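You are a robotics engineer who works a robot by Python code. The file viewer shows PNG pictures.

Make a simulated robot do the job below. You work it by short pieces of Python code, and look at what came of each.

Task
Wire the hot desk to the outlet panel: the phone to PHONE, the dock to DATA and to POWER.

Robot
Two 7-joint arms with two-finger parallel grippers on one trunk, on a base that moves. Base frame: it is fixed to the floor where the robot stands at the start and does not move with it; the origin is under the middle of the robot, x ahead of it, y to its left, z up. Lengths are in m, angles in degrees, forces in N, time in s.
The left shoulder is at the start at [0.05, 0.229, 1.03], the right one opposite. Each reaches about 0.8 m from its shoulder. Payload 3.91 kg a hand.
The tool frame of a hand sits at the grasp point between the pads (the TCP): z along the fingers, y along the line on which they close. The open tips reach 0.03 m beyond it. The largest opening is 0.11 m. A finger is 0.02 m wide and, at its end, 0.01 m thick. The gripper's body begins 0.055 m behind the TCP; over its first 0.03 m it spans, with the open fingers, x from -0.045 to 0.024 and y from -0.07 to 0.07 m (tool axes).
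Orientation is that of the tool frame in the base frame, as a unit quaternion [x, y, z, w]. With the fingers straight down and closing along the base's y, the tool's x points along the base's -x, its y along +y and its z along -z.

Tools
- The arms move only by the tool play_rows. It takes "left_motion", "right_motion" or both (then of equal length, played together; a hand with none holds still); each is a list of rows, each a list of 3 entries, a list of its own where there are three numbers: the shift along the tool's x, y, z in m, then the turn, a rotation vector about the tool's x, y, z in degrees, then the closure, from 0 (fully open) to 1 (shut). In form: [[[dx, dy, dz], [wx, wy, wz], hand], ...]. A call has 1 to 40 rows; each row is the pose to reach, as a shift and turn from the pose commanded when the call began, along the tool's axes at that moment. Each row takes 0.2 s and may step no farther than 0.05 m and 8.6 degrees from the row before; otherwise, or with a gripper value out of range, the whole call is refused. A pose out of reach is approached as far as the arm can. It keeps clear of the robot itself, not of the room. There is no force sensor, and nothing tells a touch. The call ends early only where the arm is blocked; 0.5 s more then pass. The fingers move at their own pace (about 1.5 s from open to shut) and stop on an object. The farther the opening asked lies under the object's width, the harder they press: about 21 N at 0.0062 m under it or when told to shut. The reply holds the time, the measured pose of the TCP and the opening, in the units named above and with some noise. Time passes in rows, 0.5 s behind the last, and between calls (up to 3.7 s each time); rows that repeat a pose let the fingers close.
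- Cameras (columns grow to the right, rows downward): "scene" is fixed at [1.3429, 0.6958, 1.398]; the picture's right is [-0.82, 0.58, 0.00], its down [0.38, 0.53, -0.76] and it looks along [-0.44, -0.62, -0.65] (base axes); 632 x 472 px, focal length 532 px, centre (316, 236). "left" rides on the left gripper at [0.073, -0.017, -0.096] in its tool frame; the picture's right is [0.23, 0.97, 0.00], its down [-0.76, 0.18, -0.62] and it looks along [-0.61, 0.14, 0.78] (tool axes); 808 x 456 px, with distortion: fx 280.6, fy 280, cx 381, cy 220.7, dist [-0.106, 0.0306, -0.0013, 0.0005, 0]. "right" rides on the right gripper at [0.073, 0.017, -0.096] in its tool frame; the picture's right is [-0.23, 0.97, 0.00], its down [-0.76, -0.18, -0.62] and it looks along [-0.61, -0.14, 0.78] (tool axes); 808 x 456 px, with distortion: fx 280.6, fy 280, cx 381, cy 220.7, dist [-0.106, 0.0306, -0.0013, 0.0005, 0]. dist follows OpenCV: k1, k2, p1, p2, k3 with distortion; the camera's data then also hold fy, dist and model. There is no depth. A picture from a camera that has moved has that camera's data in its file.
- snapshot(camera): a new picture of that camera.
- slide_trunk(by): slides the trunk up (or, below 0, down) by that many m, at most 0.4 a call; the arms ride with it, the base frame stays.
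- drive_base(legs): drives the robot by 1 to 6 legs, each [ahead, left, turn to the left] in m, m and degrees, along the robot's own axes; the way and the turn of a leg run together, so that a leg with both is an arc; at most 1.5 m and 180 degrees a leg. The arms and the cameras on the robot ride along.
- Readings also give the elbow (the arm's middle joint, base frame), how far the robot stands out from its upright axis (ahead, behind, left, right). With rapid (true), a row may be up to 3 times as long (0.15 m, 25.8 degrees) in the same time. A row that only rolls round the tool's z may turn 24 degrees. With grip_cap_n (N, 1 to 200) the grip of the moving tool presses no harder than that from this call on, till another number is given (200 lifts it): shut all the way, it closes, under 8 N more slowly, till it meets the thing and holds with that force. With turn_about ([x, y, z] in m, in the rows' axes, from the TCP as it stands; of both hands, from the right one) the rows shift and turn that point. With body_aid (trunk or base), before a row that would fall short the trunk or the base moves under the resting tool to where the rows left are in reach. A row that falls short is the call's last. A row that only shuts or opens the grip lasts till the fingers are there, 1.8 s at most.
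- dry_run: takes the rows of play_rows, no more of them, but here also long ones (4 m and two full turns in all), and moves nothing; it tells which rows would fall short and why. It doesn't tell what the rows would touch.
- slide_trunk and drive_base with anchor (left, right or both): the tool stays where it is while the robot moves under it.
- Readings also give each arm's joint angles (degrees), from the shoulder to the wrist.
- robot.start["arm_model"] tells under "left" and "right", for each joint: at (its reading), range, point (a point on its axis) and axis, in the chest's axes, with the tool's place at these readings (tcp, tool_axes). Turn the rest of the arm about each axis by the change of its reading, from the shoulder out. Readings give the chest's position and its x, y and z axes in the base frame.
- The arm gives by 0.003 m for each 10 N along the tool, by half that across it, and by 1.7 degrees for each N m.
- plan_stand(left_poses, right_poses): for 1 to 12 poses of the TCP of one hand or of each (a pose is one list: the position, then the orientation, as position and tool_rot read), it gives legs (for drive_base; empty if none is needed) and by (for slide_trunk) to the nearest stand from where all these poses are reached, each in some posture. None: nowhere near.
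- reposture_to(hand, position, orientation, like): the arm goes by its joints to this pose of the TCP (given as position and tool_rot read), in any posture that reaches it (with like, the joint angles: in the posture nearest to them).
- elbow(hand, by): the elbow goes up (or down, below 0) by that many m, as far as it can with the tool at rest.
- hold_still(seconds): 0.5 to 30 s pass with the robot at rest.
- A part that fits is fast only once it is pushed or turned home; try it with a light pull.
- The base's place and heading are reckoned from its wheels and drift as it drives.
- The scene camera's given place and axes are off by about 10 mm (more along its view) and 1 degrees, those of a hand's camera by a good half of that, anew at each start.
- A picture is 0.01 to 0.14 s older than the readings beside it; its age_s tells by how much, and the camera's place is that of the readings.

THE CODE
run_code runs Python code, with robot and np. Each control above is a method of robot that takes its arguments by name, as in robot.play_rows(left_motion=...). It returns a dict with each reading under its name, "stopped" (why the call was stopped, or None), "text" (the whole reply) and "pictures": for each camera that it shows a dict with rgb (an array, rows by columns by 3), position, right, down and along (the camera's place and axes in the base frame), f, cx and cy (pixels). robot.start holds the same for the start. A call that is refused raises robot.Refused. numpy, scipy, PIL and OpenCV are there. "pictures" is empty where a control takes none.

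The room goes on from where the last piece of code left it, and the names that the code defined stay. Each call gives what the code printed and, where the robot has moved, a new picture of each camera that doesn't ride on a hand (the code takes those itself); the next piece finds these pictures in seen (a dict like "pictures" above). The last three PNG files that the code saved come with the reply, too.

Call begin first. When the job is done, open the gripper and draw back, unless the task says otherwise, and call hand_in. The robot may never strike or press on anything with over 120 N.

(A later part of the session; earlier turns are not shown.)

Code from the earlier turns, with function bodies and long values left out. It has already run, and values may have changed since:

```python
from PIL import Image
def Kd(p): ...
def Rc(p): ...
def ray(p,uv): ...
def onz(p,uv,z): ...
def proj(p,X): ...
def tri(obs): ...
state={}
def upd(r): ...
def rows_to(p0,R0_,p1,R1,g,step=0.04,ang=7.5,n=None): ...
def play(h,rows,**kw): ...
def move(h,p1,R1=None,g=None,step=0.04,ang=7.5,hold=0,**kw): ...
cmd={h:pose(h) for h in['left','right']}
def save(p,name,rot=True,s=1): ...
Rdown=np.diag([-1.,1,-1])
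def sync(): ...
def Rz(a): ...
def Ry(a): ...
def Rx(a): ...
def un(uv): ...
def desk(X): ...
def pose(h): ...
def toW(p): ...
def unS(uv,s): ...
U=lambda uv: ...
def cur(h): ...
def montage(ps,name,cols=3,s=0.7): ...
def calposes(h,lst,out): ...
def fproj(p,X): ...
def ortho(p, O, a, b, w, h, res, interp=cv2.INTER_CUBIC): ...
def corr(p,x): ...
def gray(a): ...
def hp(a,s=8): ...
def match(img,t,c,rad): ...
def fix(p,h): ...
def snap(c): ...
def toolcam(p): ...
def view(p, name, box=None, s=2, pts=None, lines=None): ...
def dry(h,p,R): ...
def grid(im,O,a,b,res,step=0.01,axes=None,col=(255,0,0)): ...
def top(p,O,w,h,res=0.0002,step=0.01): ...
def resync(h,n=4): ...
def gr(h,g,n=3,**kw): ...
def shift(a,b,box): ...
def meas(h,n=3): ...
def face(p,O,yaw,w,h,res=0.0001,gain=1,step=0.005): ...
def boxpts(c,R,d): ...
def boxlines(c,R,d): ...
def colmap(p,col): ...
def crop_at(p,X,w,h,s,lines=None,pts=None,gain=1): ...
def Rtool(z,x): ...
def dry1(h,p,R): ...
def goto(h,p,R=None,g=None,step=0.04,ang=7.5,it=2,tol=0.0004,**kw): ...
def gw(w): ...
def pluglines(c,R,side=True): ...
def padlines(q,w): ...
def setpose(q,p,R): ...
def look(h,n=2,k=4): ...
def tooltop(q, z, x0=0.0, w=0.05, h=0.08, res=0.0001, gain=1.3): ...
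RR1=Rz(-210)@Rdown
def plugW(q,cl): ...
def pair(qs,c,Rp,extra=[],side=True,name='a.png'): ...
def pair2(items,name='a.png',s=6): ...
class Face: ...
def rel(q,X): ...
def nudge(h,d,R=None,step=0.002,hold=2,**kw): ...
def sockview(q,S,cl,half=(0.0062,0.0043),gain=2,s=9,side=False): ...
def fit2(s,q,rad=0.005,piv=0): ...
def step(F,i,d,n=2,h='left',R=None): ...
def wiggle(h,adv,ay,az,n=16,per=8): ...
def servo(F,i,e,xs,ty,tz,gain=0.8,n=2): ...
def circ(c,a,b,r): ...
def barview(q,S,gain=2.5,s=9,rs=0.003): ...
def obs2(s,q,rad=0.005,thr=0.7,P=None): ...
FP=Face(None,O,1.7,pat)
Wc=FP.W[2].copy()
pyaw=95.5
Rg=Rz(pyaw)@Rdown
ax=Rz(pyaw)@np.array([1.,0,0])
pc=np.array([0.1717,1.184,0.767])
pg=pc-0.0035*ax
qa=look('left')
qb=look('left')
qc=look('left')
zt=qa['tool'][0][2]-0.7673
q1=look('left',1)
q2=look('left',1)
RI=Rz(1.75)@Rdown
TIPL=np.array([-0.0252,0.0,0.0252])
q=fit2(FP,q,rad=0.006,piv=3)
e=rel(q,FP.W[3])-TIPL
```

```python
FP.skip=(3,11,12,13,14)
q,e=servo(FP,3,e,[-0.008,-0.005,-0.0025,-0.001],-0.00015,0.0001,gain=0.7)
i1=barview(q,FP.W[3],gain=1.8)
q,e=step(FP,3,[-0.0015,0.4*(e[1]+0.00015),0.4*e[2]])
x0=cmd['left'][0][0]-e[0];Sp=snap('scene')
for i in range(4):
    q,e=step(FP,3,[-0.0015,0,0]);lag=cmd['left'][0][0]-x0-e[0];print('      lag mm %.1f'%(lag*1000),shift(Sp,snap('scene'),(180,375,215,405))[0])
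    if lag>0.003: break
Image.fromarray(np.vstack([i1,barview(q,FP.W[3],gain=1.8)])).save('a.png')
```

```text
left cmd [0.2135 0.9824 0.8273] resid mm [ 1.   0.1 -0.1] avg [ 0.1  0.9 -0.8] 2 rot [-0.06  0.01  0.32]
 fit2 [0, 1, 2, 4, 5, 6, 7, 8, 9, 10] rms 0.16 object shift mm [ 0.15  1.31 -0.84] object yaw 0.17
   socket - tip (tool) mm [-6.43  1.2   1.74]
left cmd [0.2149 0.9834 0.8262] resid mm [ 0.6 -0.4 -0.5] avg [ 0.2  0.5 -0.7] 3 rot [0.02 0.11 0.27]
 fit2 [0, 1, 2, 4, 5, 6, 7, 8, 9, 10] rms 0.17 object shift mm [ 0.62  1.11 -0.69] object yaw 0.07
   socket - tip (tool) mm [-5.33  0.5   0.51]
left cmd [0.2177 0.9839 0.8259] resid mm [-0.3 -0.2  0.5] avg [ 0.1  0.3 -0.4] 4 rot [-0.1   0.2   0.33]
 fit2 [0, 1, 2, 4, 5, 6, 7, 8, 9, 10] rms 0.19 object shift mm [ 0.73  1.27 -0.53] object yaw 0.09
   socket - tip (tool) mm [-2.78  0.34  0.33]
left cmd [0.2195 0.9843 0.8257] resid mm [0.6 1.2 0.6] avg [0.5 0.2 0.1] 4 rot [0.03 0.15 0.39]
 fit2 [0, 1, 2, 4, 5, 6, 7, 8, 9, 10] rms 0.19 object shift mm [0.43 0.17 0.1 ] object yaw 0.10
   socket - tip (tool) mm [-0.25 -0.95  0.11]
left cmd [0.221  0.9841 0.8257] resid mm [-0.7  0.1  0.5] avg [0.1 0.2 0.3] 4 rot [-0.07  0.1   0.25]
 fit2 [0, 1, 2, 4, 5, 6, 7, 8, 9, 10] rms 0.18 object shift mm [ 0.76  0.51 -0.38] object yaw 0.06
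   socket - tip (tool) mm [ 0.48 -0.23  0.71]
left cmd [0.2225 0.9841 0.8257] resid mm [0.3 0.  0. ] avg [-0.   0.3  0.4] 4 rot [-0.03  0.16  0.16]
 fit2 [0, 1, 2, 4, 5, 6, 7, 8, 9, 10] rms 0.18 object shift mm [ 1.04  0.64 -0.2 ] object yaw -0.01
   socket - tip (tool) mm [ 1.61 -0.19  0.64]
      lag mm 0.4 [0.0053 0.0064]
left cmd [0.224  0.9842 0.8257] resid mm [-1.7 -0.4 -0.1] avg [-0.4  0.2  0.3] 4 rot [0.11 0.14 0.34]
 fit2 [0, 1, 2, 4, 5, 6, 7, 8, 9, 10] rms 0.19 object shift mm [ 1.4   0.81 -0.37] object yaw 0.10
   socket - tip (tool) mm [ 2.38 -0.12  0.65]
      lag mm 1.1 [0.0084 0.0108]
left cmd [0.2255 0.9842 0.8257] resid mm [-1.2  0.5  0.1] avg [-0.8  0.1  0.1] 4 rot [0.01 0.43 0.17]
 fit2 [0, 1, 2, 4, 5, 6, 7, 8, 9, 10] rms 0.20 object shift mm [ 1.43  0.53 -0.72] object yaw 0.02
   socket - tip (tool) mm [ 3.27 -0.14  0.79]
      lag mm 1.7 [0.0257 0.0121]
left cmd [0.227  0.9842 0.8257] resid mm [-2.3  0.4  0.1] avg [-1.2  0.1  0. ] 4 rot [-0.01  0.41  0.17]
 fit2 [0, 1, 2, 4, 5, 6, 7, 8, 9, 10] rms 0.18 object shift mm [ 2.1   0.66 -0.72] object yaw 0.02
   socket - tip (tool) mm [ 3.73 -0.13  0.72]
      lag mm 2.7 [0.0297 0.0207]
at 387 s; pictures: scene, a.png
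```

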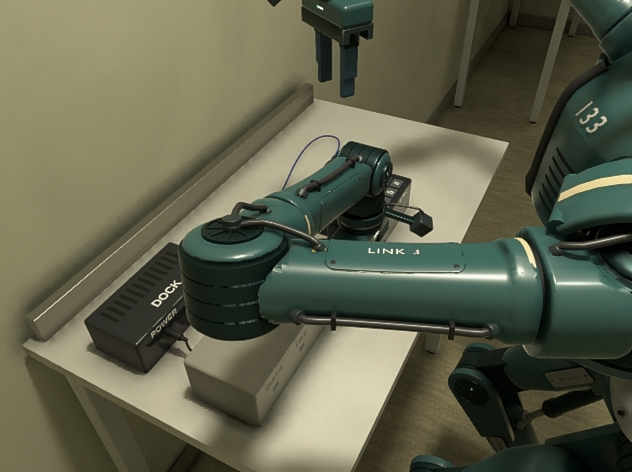

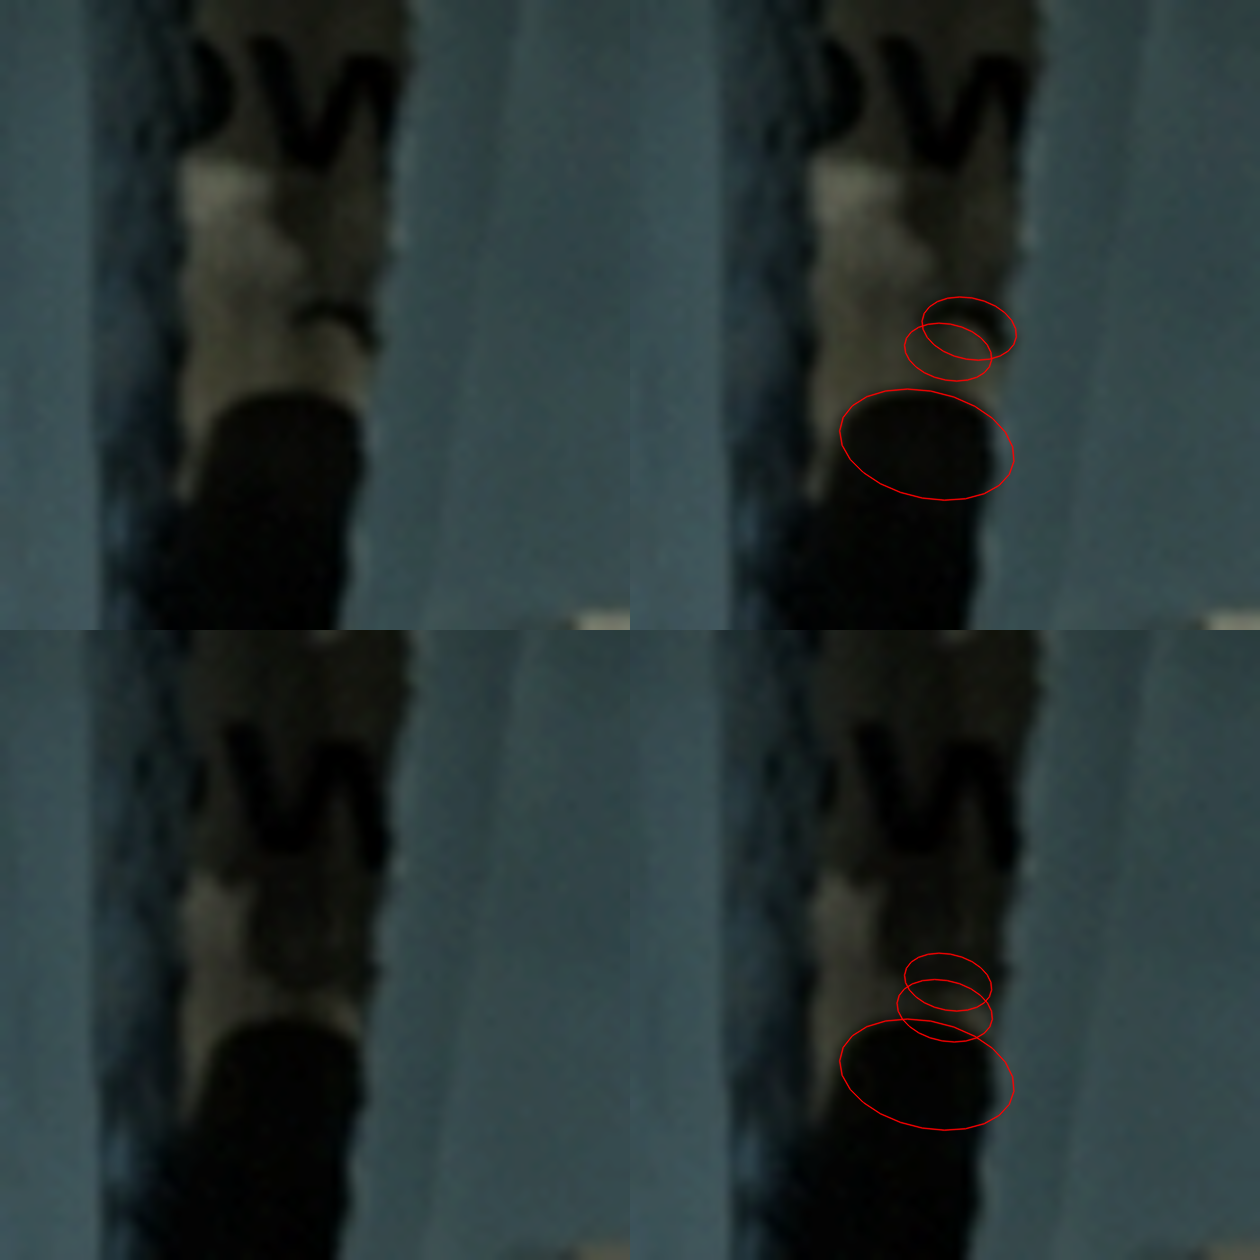

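```python
for i in range(7):
    q,e=step(FP,3,[-0.0015,0,0]);lag=cmd['left'][0][0]-x0-e[0];print('      lag mm %.1f'%(lag*1000),shift(Sp,snap('scene'),(180,375,215,405))[0])
    if lag>0.0047: break
Image.fromarray(barview(q,FP.W[3],gain=2.5)).save('a.png');view(q,'b.png',(220,130,620,330),4)
```

```text
left cmd [0.2285 0.9843 0.8257] resid mm [-3.4 -0.   0.7] avg [-2.1  0.1  0.2] 4 rot [0.32 0.25 0.04]
 fit2 [0, 1, 2, 4, 5, 6, 7, 8, 9, 10] rms 0.18 object shift mm [ 1.97  0.66 -0.38] object yaw 0.04
   socket - tip (tool) mm [ 4.5  -0.22  0.6 ]
      lag mm 3.5 [ 0.0161 -0.0152]
left cmd [0.23   0.9843 0.8257] resid mm [-2.8 -0.9  1. ] avg [-2.4 -0.   0.5] 4 rot [0.38 0.38 0.02]
 fit2 [0, 1, 2, 4, 5, 6, 7, 8, 9, 10] rms 0.19 object shift mm [ 2.66  0.58 -0.18] object yaw 0.40
   socket - tip (tool) mm [ 4.99 -0.19  0.64]
      lag mm 4.5 [-0.5427  0.4188]
left cmd [0.2315 0.9844 0.8257] resid mm [-3.5 -0.9  0.6] avg [-3.  -0.4  0.6] 4 rot [0.36 0.42 0.16]
 fit2 [0, 1, 2, 4, 5, 6, 7, 8, 9, 10] rms 0.20 object shift mm [3.18 0.18 0.19] object yaw 0.83
   socket - tip (tool) mm [ 5.39 -0.34  0.38]
      lag mm 5.6 [-0.8175  0.4178]
at 389 s; pictures: scene, a.png, b.png
```

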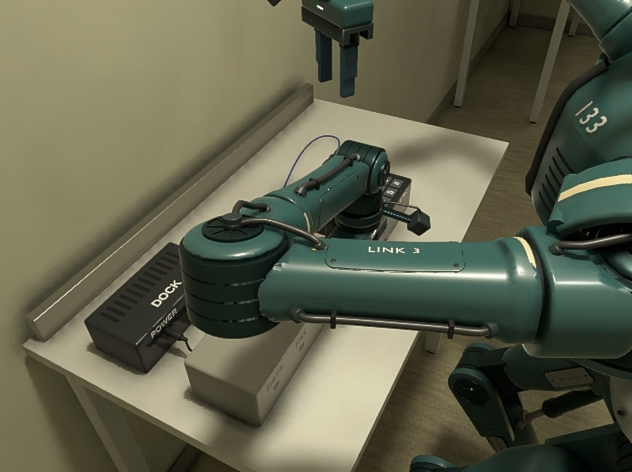

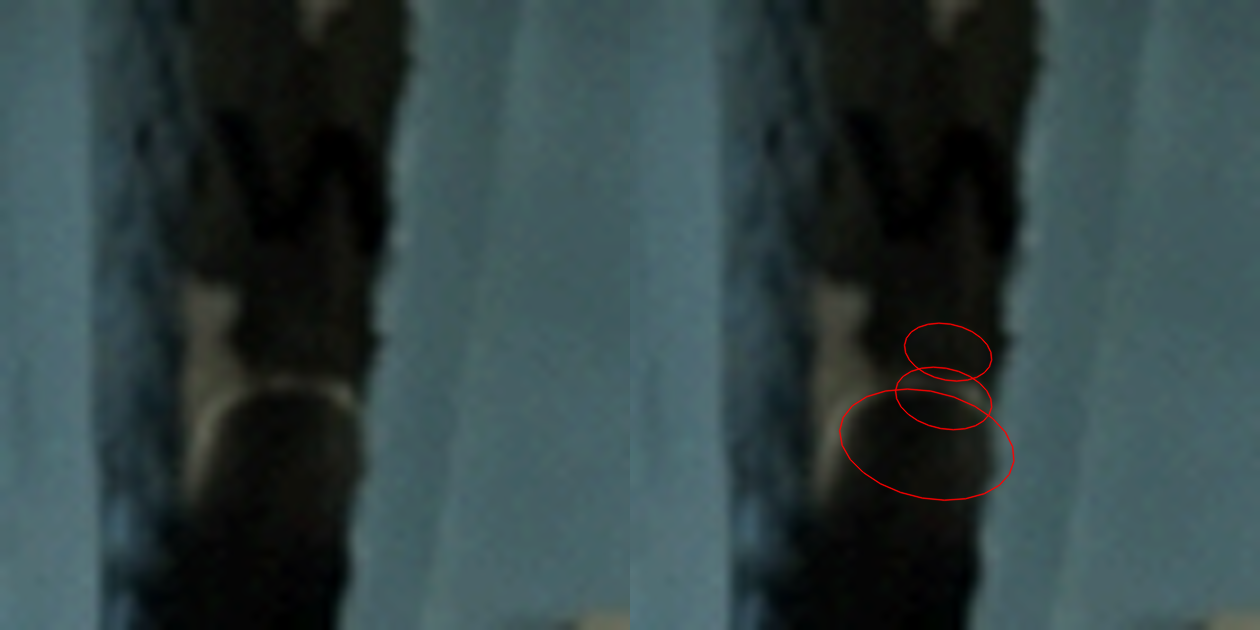

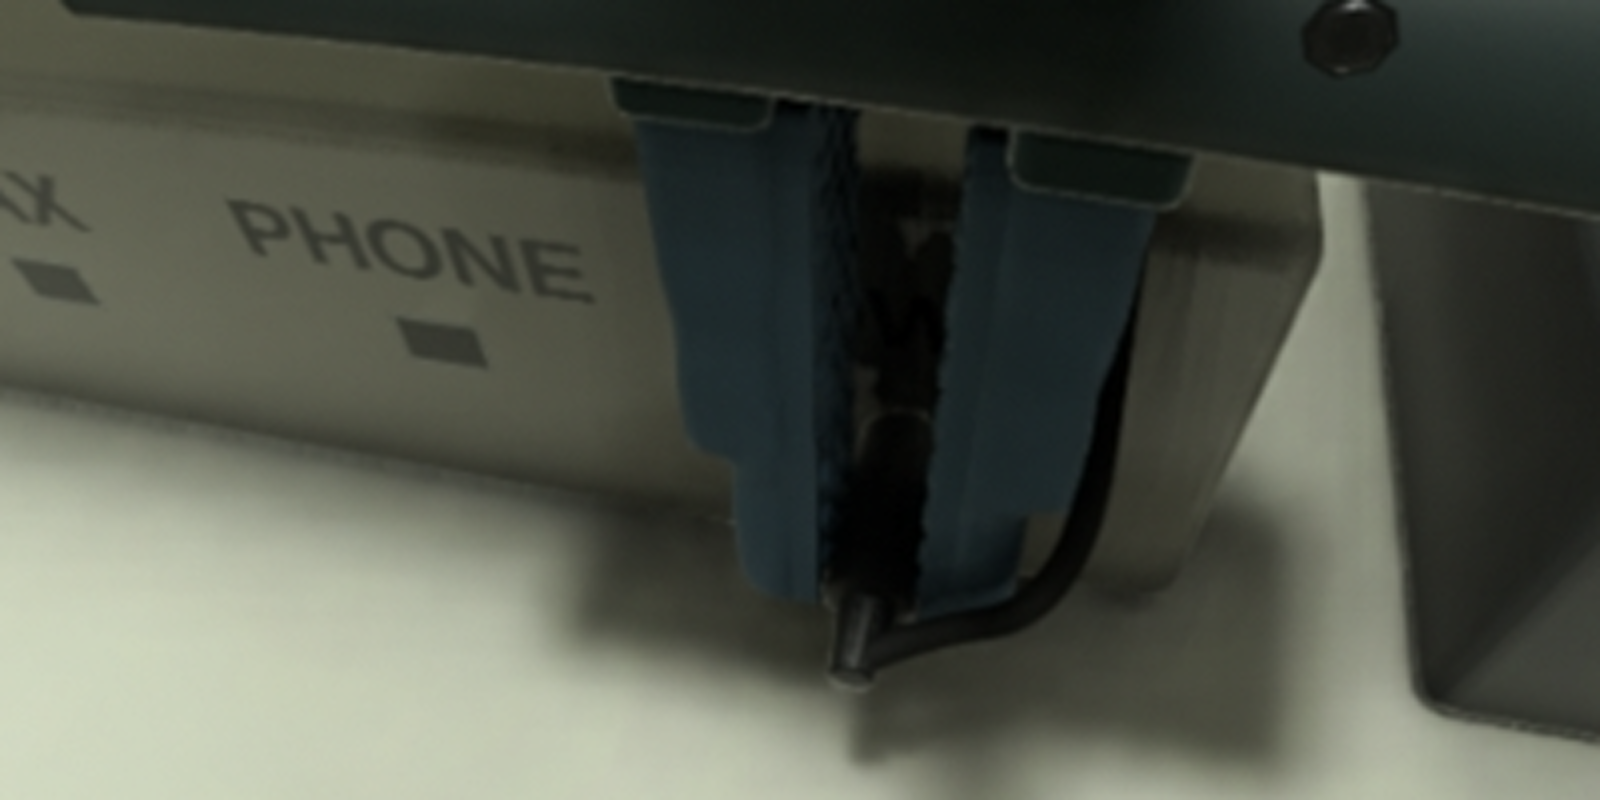

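```python
q,e=step(FP,3,[0.004,0,0])
RB=Rz(-180+2.5)@Rdown
move('right',[0.42,0.80,1.05],Rz(-150)@Rdown,gw(0.02))
print(dry1('right',[0.40,0.965,0.92],RB))
move('right',[0.41,0.93,0.98],RB,step=0.02,hold=2)
r=look('right',2);view(r,'b.png');print(state['right_joint angles'],state['right_elbow'],state['left_elbow'])
Image.fromarray(top(r,[0.33,0.98,0.842],0.2,0.2,0.00025,0.01)).save('a.png')
```

```text
left cmd [0.2275 0.9843 0.8257] resid mm [-0.3 -0.5  0.2] avg [-2.5 -0.6  0.7] 4 rot [0.15 0.02 0.03]
 fit2 [0, 1, 2, 4, 5, 6, 7, 8, 9, 10] rms 0.22 object shift mm [-0.15 -0.35  0.39] object yaw 0.69
   socket - tip (tool) mm [ 5.41 -0.4   0.34]
every row is in reach
right cmd [0.41 0.93 0.98] resid mm [-0.4  0.4 -1.7] avg [-0.4  0.4 -1.7] 1 rot [ 0.02  0.46 -0.16]
[109.5, 0.2, -111.5, 57.7, -61.6, 83.8, 49.7] [0.7202, 0.1381, 1.1914] [1.2225, 0.4126, 1.0895]
at 394 s; pictures: scene, b.png, a.png
```

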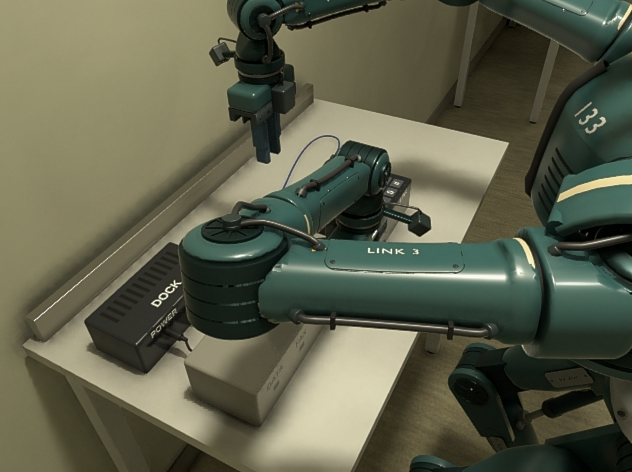

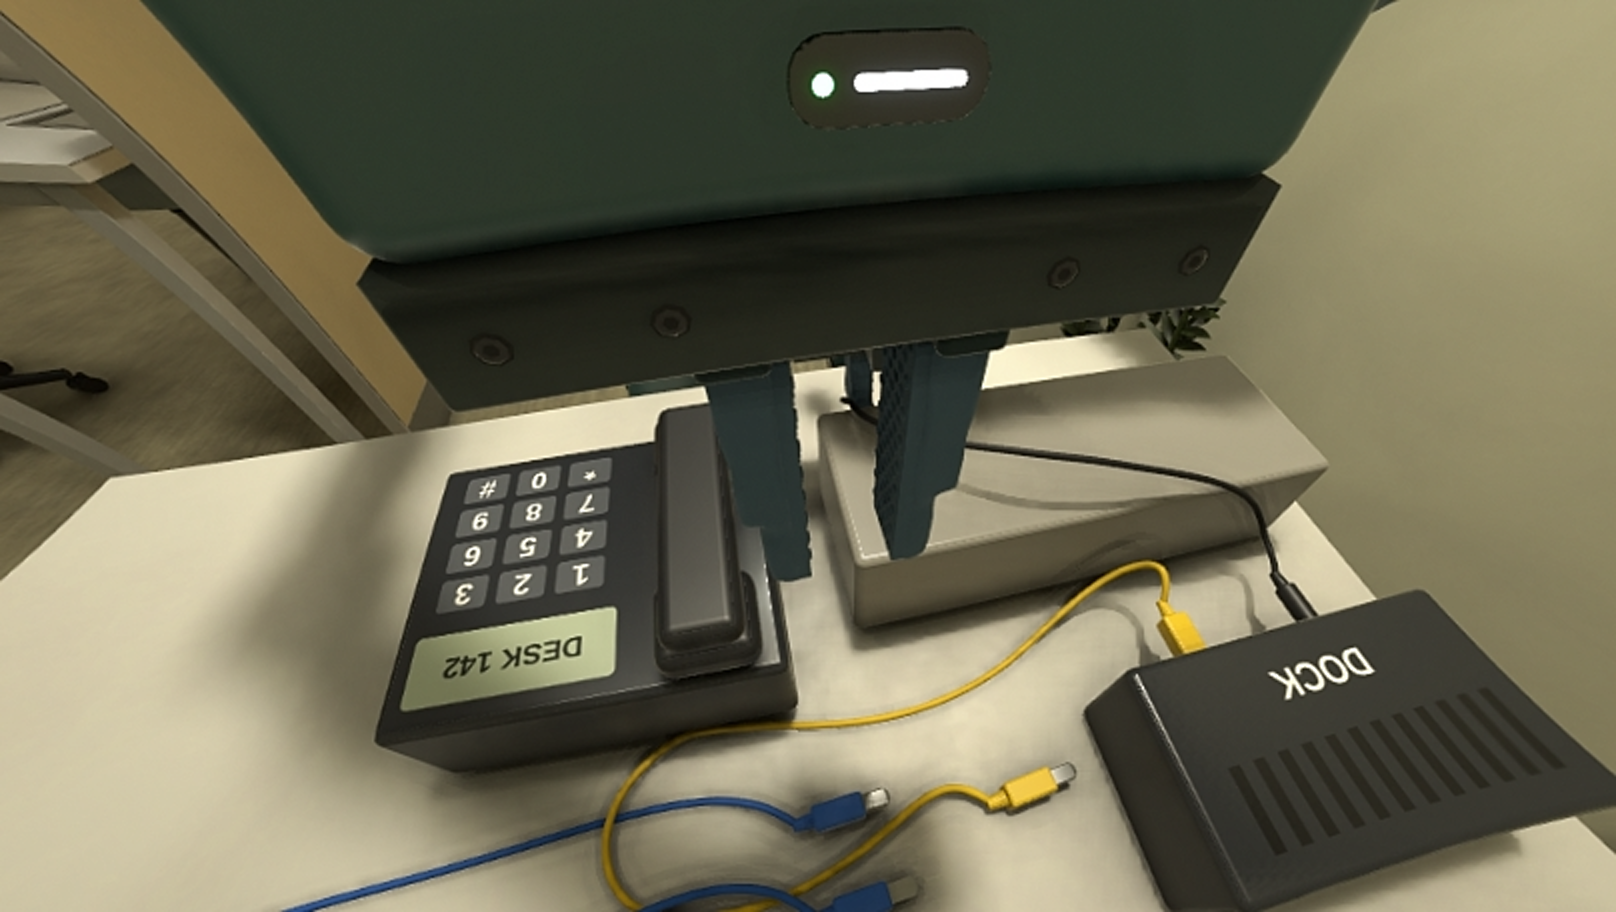

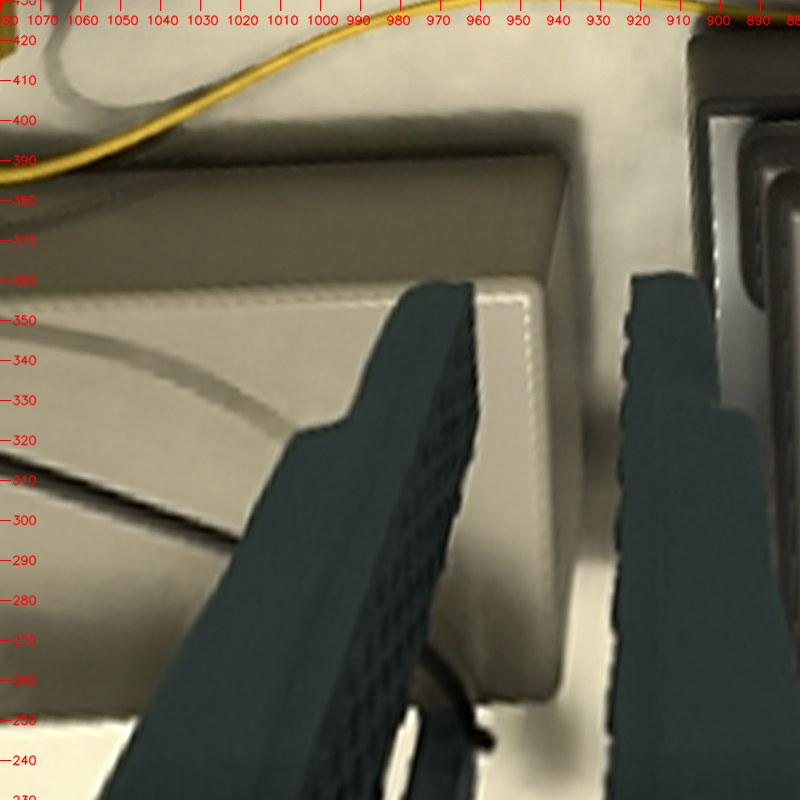

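```python
move('right',[0.378,0.972,0.90],RB,step=0.02)
move('right',[0.376,0.972,0.832],RB,step=0.012,hold=2)
r=look('right',2);view(r,'b.png')
Image.fromarray(np.hstack([top(r,[0.36,0.98,0.762],0.16,0.08,0.0002,0.005),top(r,[0.36,0.98,0.803],0.16,0.08,0.0002,0.005)])).save('a.png')
print(state['right_joint angles'])
```

```text
right cmd [0.376 0.972 0.832] resid mm [ 0.5  0.6 -2.5] avg [ 0.5  0.6 -2.5] 1 rot [ 0.06  0.55 -0.23]
[96.4, -5.4, -117.8, 61.3, -69.2, 69.0, 58.6]
at 397 s; pictures: scene, b.png, a.png
```

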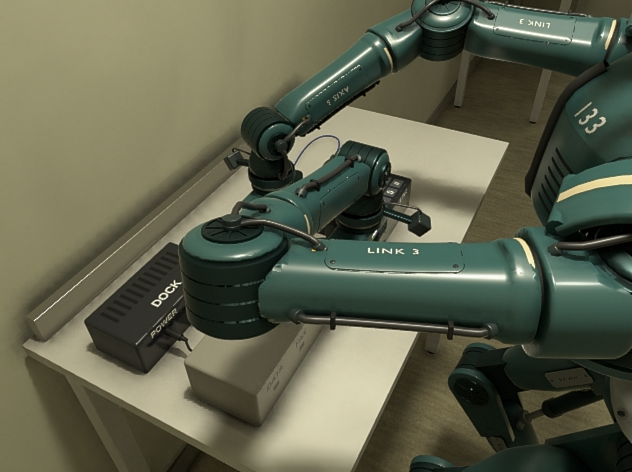

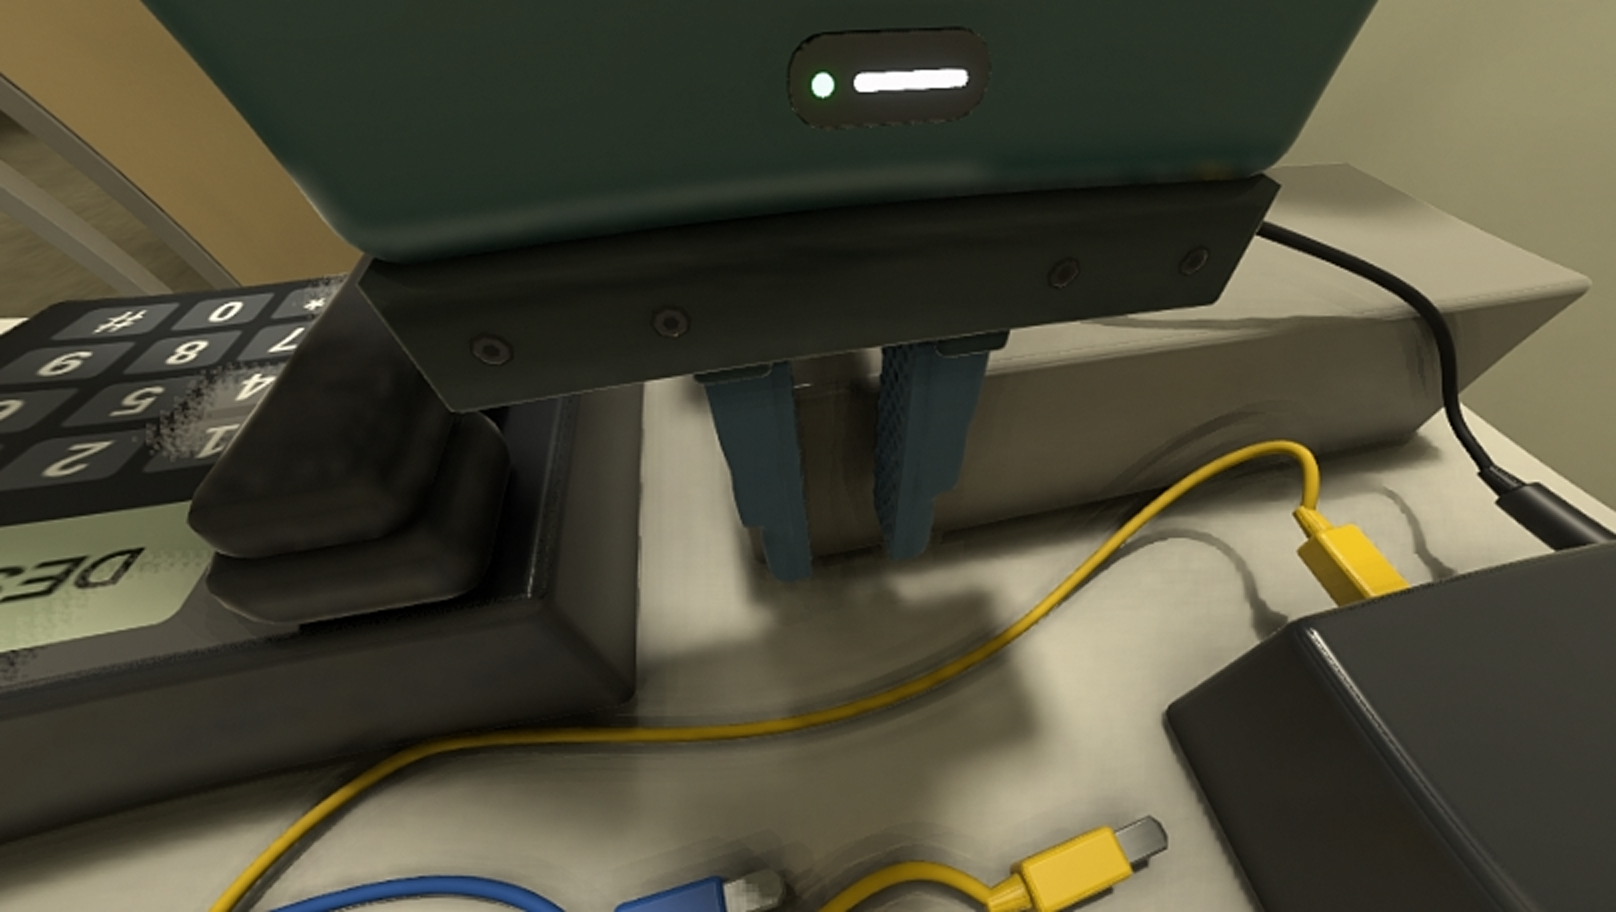

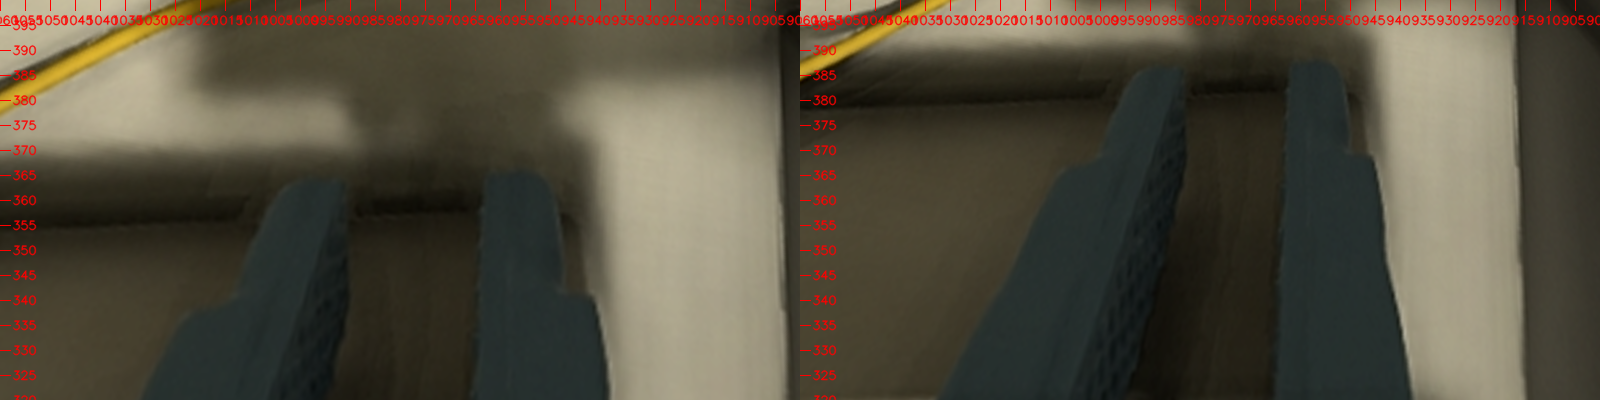

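```python
move('right',[0.3655,0.9716,0.832],RB,step=0.002,hold=2);r=look('right',1)
q,e=step(FP,3,[0,0,0],R=Rz(2.2)@Rdown)
x0=cmd['left'][0][0]-e[0]
for i in range(8):
    q,e=step(FP,3,[-0.0015,0,0]);lag=cmd['left'][0][0]-x0-e[0];print('      lag mm %.1f'%(lag*1000))
    if lag>0.0055: break
Image.fromarray(barview(q,FP.W[3],gain=2.5)).save('a.png');view(q,'b.png',(220,130,620,330),4)
```

```text
right cmd [0.3655 0.9716 0.832 ] resid mm [3.6 0.5 0.1] avg [ 2.   0.5 -1.2] 2 rot [ 0.18  0.01 -0.25]
left cmd [0.2275 0.9843 0.8257] resid mm [-0.3 -0.7  0.8] avg [-1.7 -0.8  0.7] 4 rot [ 0.05  0.19 -0.08]
 fit2 [0, 1, 2, 4, 5, 6, 7, 8, 9, 10] rms 0.18 object shift mm [ 0.63 -0.42  0.28] object yaw 0.68
   socket - tip (tool) mm [ 5.34 -0.36  0.43]
left cmd [0.229  0.9843 0.8257] resid mm [-1.8 -0.8  0.9] avg [-1.5 -0.7  0.6] 4 rot [ 0.    0.31 -0.11]
 fit2 [0, 1, 2, 4, 5, 6, 7, 8, 9, 10] rms 0.20 object shift mm [ 2.33 -0.33  0.18] object yaw 0.67
   socket - tip (tool) mm [ 5.33 -0.35  0.45]
      lag mm 1.5
left cmd [0.2305 0.9844 0.8257] resid mm [-3.1 -0.8  0.4] avg [-1.4 -0.7  0.6] 4 rot [ 0.15  0.64 -0.03]
 fit2 [0, 1, 2, 4, 5, 6, 7, 8, 9, 10] rms 0.20 object shift mm [ 3.73 -0.1   0.03] object yaw 0.65
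   socket - tip (tool) mm [ 5.37 -0.28  0.43]
      lag mm 3.0
left cmd [0.232  0.9844 0.8257] resid mm [-4.4 -1.   0.5] avg [-2.4 -0.8  0.6] 4 rot [ 0.12  0.92 -0.18]
 fit2 [0, 1, 2, 4, 5, 6, 7, 8, 9, 10] rms 0.20 object shift mm [ 4.08 -0.25 -0.08] object yaw 0.60
   socket - tip (tool) mm [ 5.39 -0.28  0.52]
      lag mm 4.4
left cmd [0.2335 0.9845 0.8257] resid mm [-1.9 -1.4  0.5] avg [-2.8 -1.   0.6] 4 rot [ 0.18  0.6  -0.05]
 fit2 [0, 1, 2, 4, 5, 6, 7, 8, 9, 10] rms 0.19 object shift mm [ 2.33 -0.45  0.01] object yaw 0.64
   socket - tip (tool) mm [ 8.37 -0.3   0.47]
      lag mm 3.0
left cmd [0.235  0.9846 0.8257] resid mm [-3.6 -0.8  0.6] avg [-3.2 -1.   0.5] 4 rot [ 0.2   0.7  -0.16]
 fit2 [0, 1, 2, 4, 5, 6, 7, 8, 9, 10] rms 0.21 object shift mm [ 2.17 -0.61  0.03] object yaw 0.60
   socket - tip (tool) mm [ 9.52 -0.42  0.36]
      lag mm 3.3
left cmd [0.2365 0.9846 0.8257] resid mm [-4.6 -1.5  1.5] avg [-3.6 -1.2  0.8] 4 rot [ 0.07  0.91 -0.13]
 fit2 [0, 1, 2, 4, 5, 6, 7, 8, 9, 10] rms 0.20 object shift mm [ 3.34 -0.57  0.07] object yaw 0.67
   socket - tip (tool) mm [ 9.38 -0.27  0.54]
      lag mm 5.0
left cmd [0.238  0.9847 0.8257] resid mm [-5.5 -2.   1.5] avg [-3.9 -1.4  1. ] 4 rot [ 0.15  1.1  -0.13]
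 fit2 [0, 1, 2, 4, 5, 6, 7, 8, 9, 10] rms 0.18 object shift mm [ 4.47 -0.68  0.26] object yaw 0.65
   socket - tip (tool) mm [ 9.38 -0.22  0.56]
      lag mm 6.5
at 404 s; pictures: scene, a.png, b.png
```

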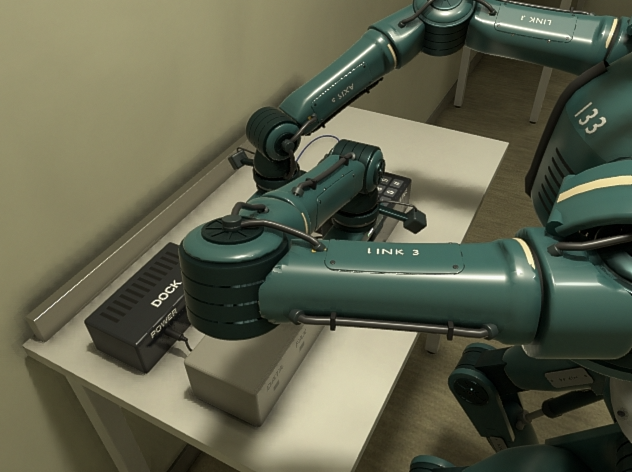

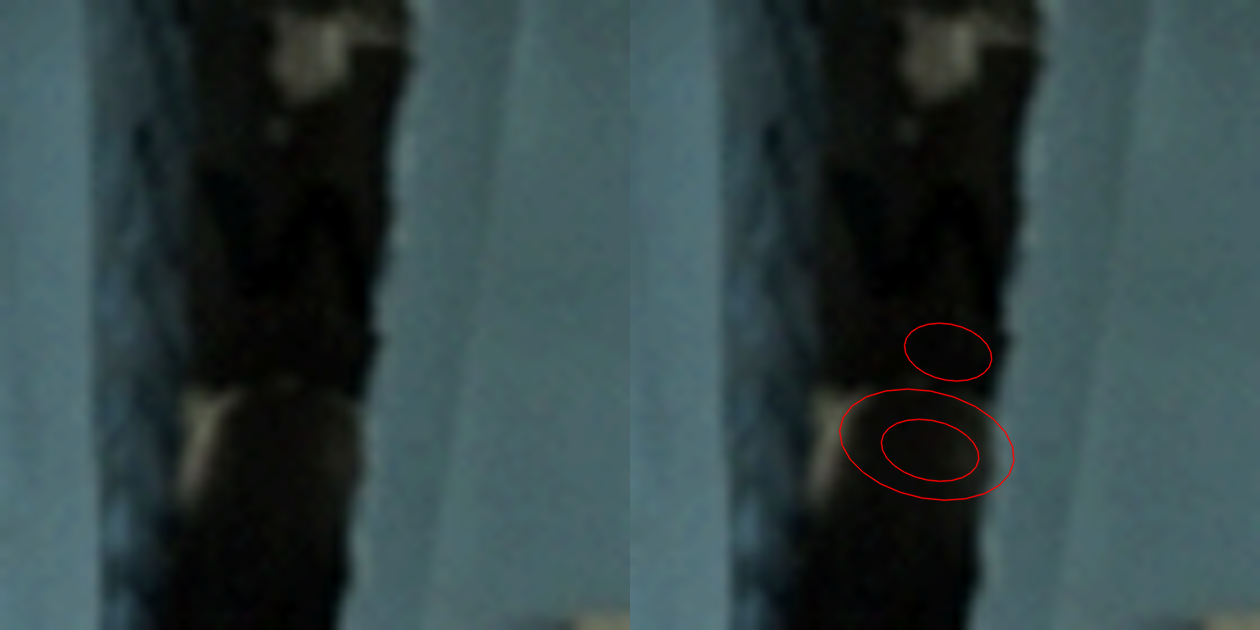

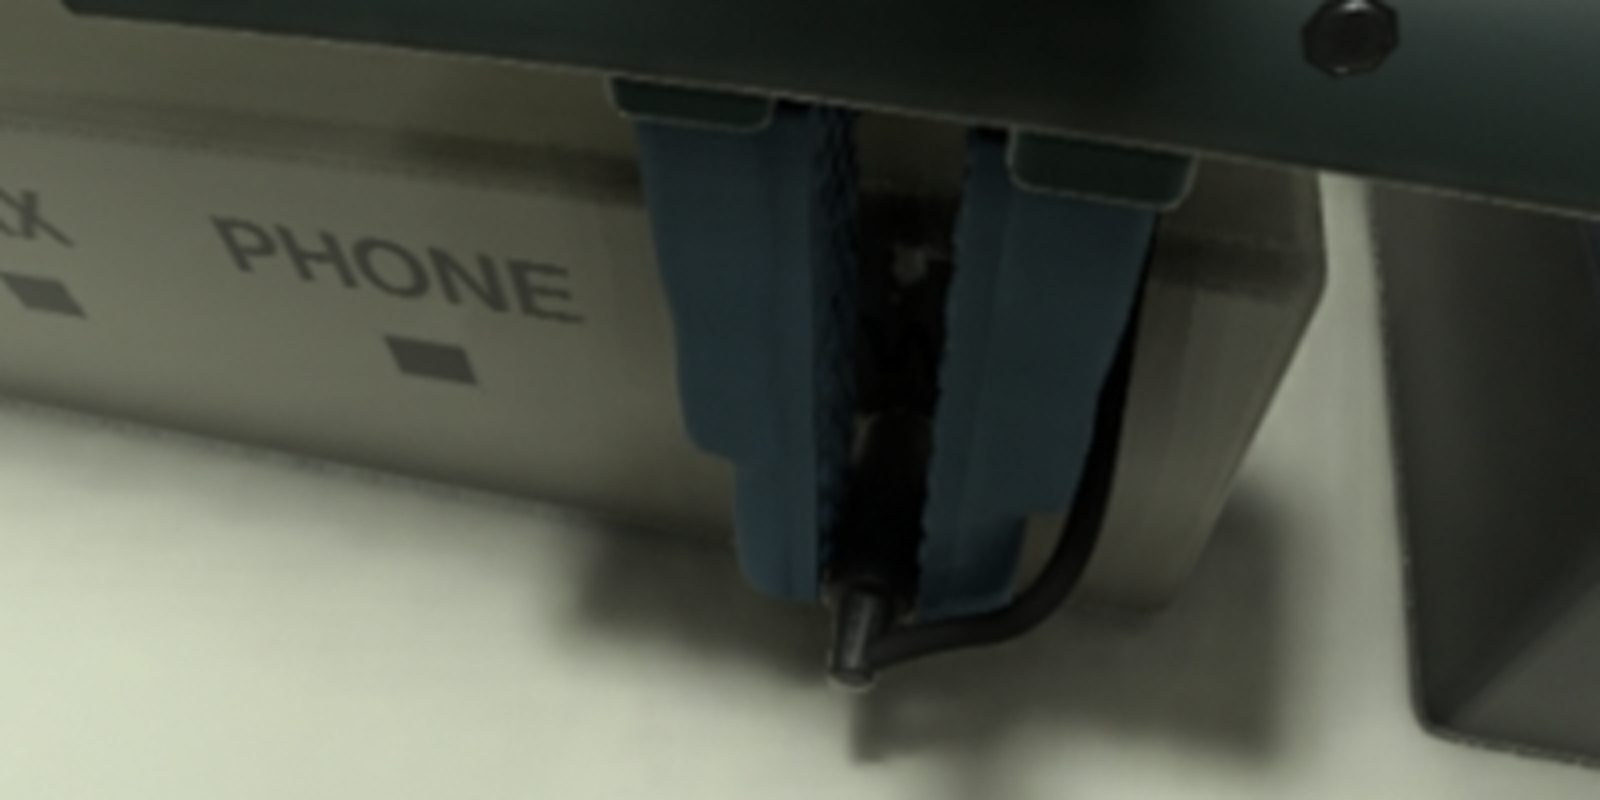

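```python
q,e=step(FP,3,[0.006,0,0])
move('right',cmd['right'][0]+[0.008,0,0],RB,step=0.003,hold=1)
q,e=step(FP,3,[0.002,0,0])
q,e=step(FP,3,[-0.0035,0,0])
q,e=step(FP,3,[0.0015,0,0])
gr('left',gw(0.022),3)
nudge('left',[0.002,0,-0.065],step=0.008)
move('right',cmd['right'][0]+[0.01,0,0.1],RB,step=0.02)
move('right',[0.40,0.80,1.05],RB,step=0.03)
move('left',[0.235,1.0,0.93],RI,gw(0.11),step=0.02,hold=2)
q=look('left',2);view(q,'a.png')
```

```text
left cmd [0.232  0.9844 0.8257] resid mm [-0.3 -1.7  0.6] avg [-3.5 -1.5  1.1] 4 rot [ 0.03  0.48 -0.12]
 fit2 [0, 1, 2, 4, 5, 6, 7, 8, 9, 10] rms 0.21 object shift mm [-0.92 -1.16  0.54] object yaw 0.61
   socket - tip (tool) mm [ 9.44 -0.35  0.46]
left cmd [0.23   0.9844 0.8257] resid mm [ 1.3 -1.5  1.2] avg [-2.3 -1.7  1.2] 4 rot [ 0.02 -0.02 -0.09]
 fit2 [1, 2, 5, 6, 7, 8, 9, 10] rms 0.17 object shift mm [-1.59 -1.52  1.05] object yaw 0.51
   socket - tip (tool) mm [ 9.56 -0.49  0.23]
left cmd [0.2335 0.9845 0.8257] resid mm [-1.3 -1.4  1.2] avg [-1.4 -1.6  1.1] 4 rot [ 0.03  0.31 -0.1 ]
 fit2 [0, 1, 2, 4, 5, 6, 7, 8, 9, 10] rms 0.21 object shift mm [ 2.8  -1.15  0.6 ] object yaw 0.74
   socket - tip (tool) mm [ 9.37 -0.28  0.5 ]
left cmd [0.232  0.9844 0.8257] resid mm [ 0.4 -1.2  1.2] avg [ 0.1 -1.4  1. ] 4 rot [-0.02  0.1  -0.05]
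 fit2 [0, 1, 2, 4, 5, 6, 7, 8, 9, 10] rms 0.20 object shift mm [ 2.93 -1.03  0.58] object yaw 0.83
   socket - tip (tool) mm [ 9.31 -0.26  0.5 ]
width 0.0216
left cmd [0.235 1.    0.93 ] resid mm [ 0.  -0.   1.2] avg [ 0.  -0.   1.2] 1 rot [ 0.07 -0.38  0.34]
at 416 s; pictures: scene, a.png
```

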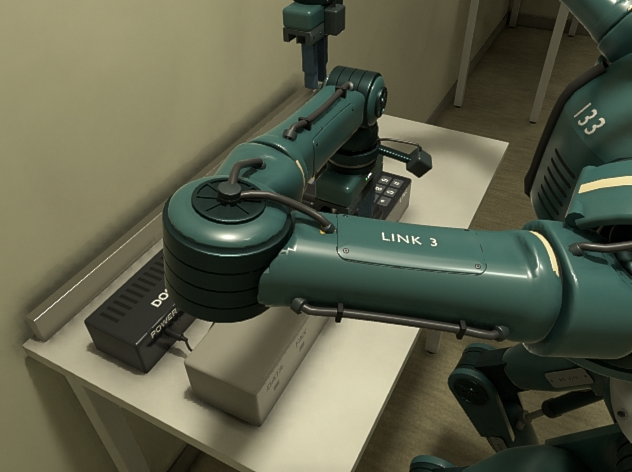

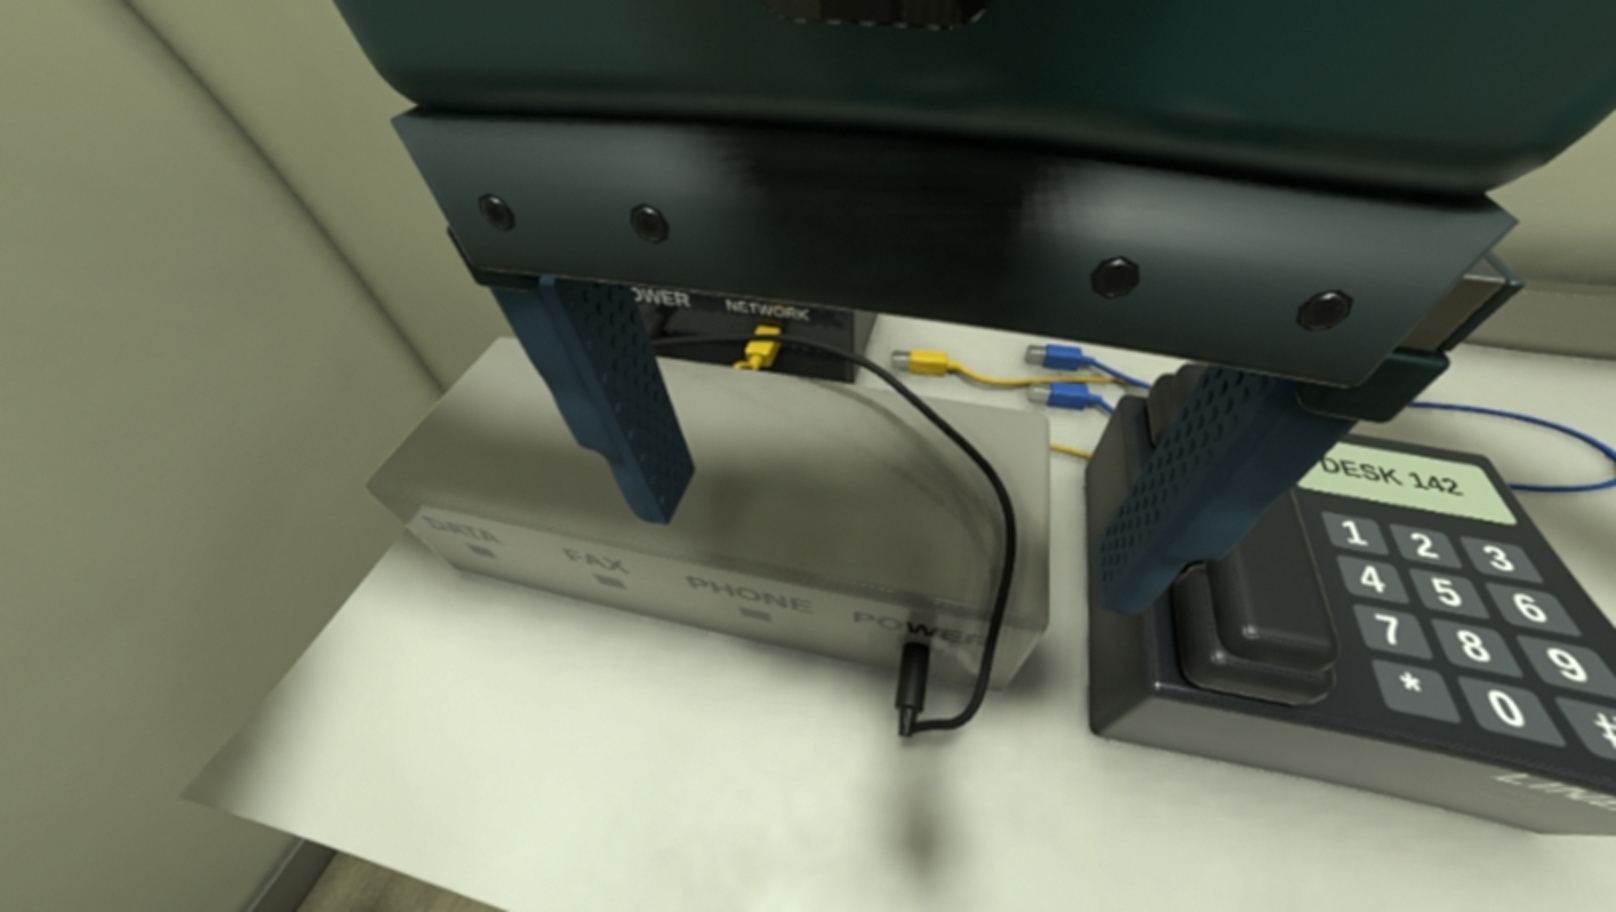

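```python
move('right',[0.33,0.70,1.12],RR1,gw(0.03))
move('left',[0.35,1.0,0.98],Rz(45)@Rdown,gw(0.028))
move('left',[0.46,1.0,0.90],Rz(94)@Rdown,step=0.025,hold=2)
q=look('left',2);view(q,'b.png')
Image.fromarray(top(q,[0.47,0.98,0.776],0.16,0.1,0.0001,0.005)).save('a.png')
```

```text
left cmd [0.46 1.   0.9 ] resid mm [ 0.3 -0.3 -1.3] avg [ 0.3 -0.3 -1.3] 1 rot [0.06 0.03 0.13]
at 421 s; pictures: scene, b.png, a.png
```

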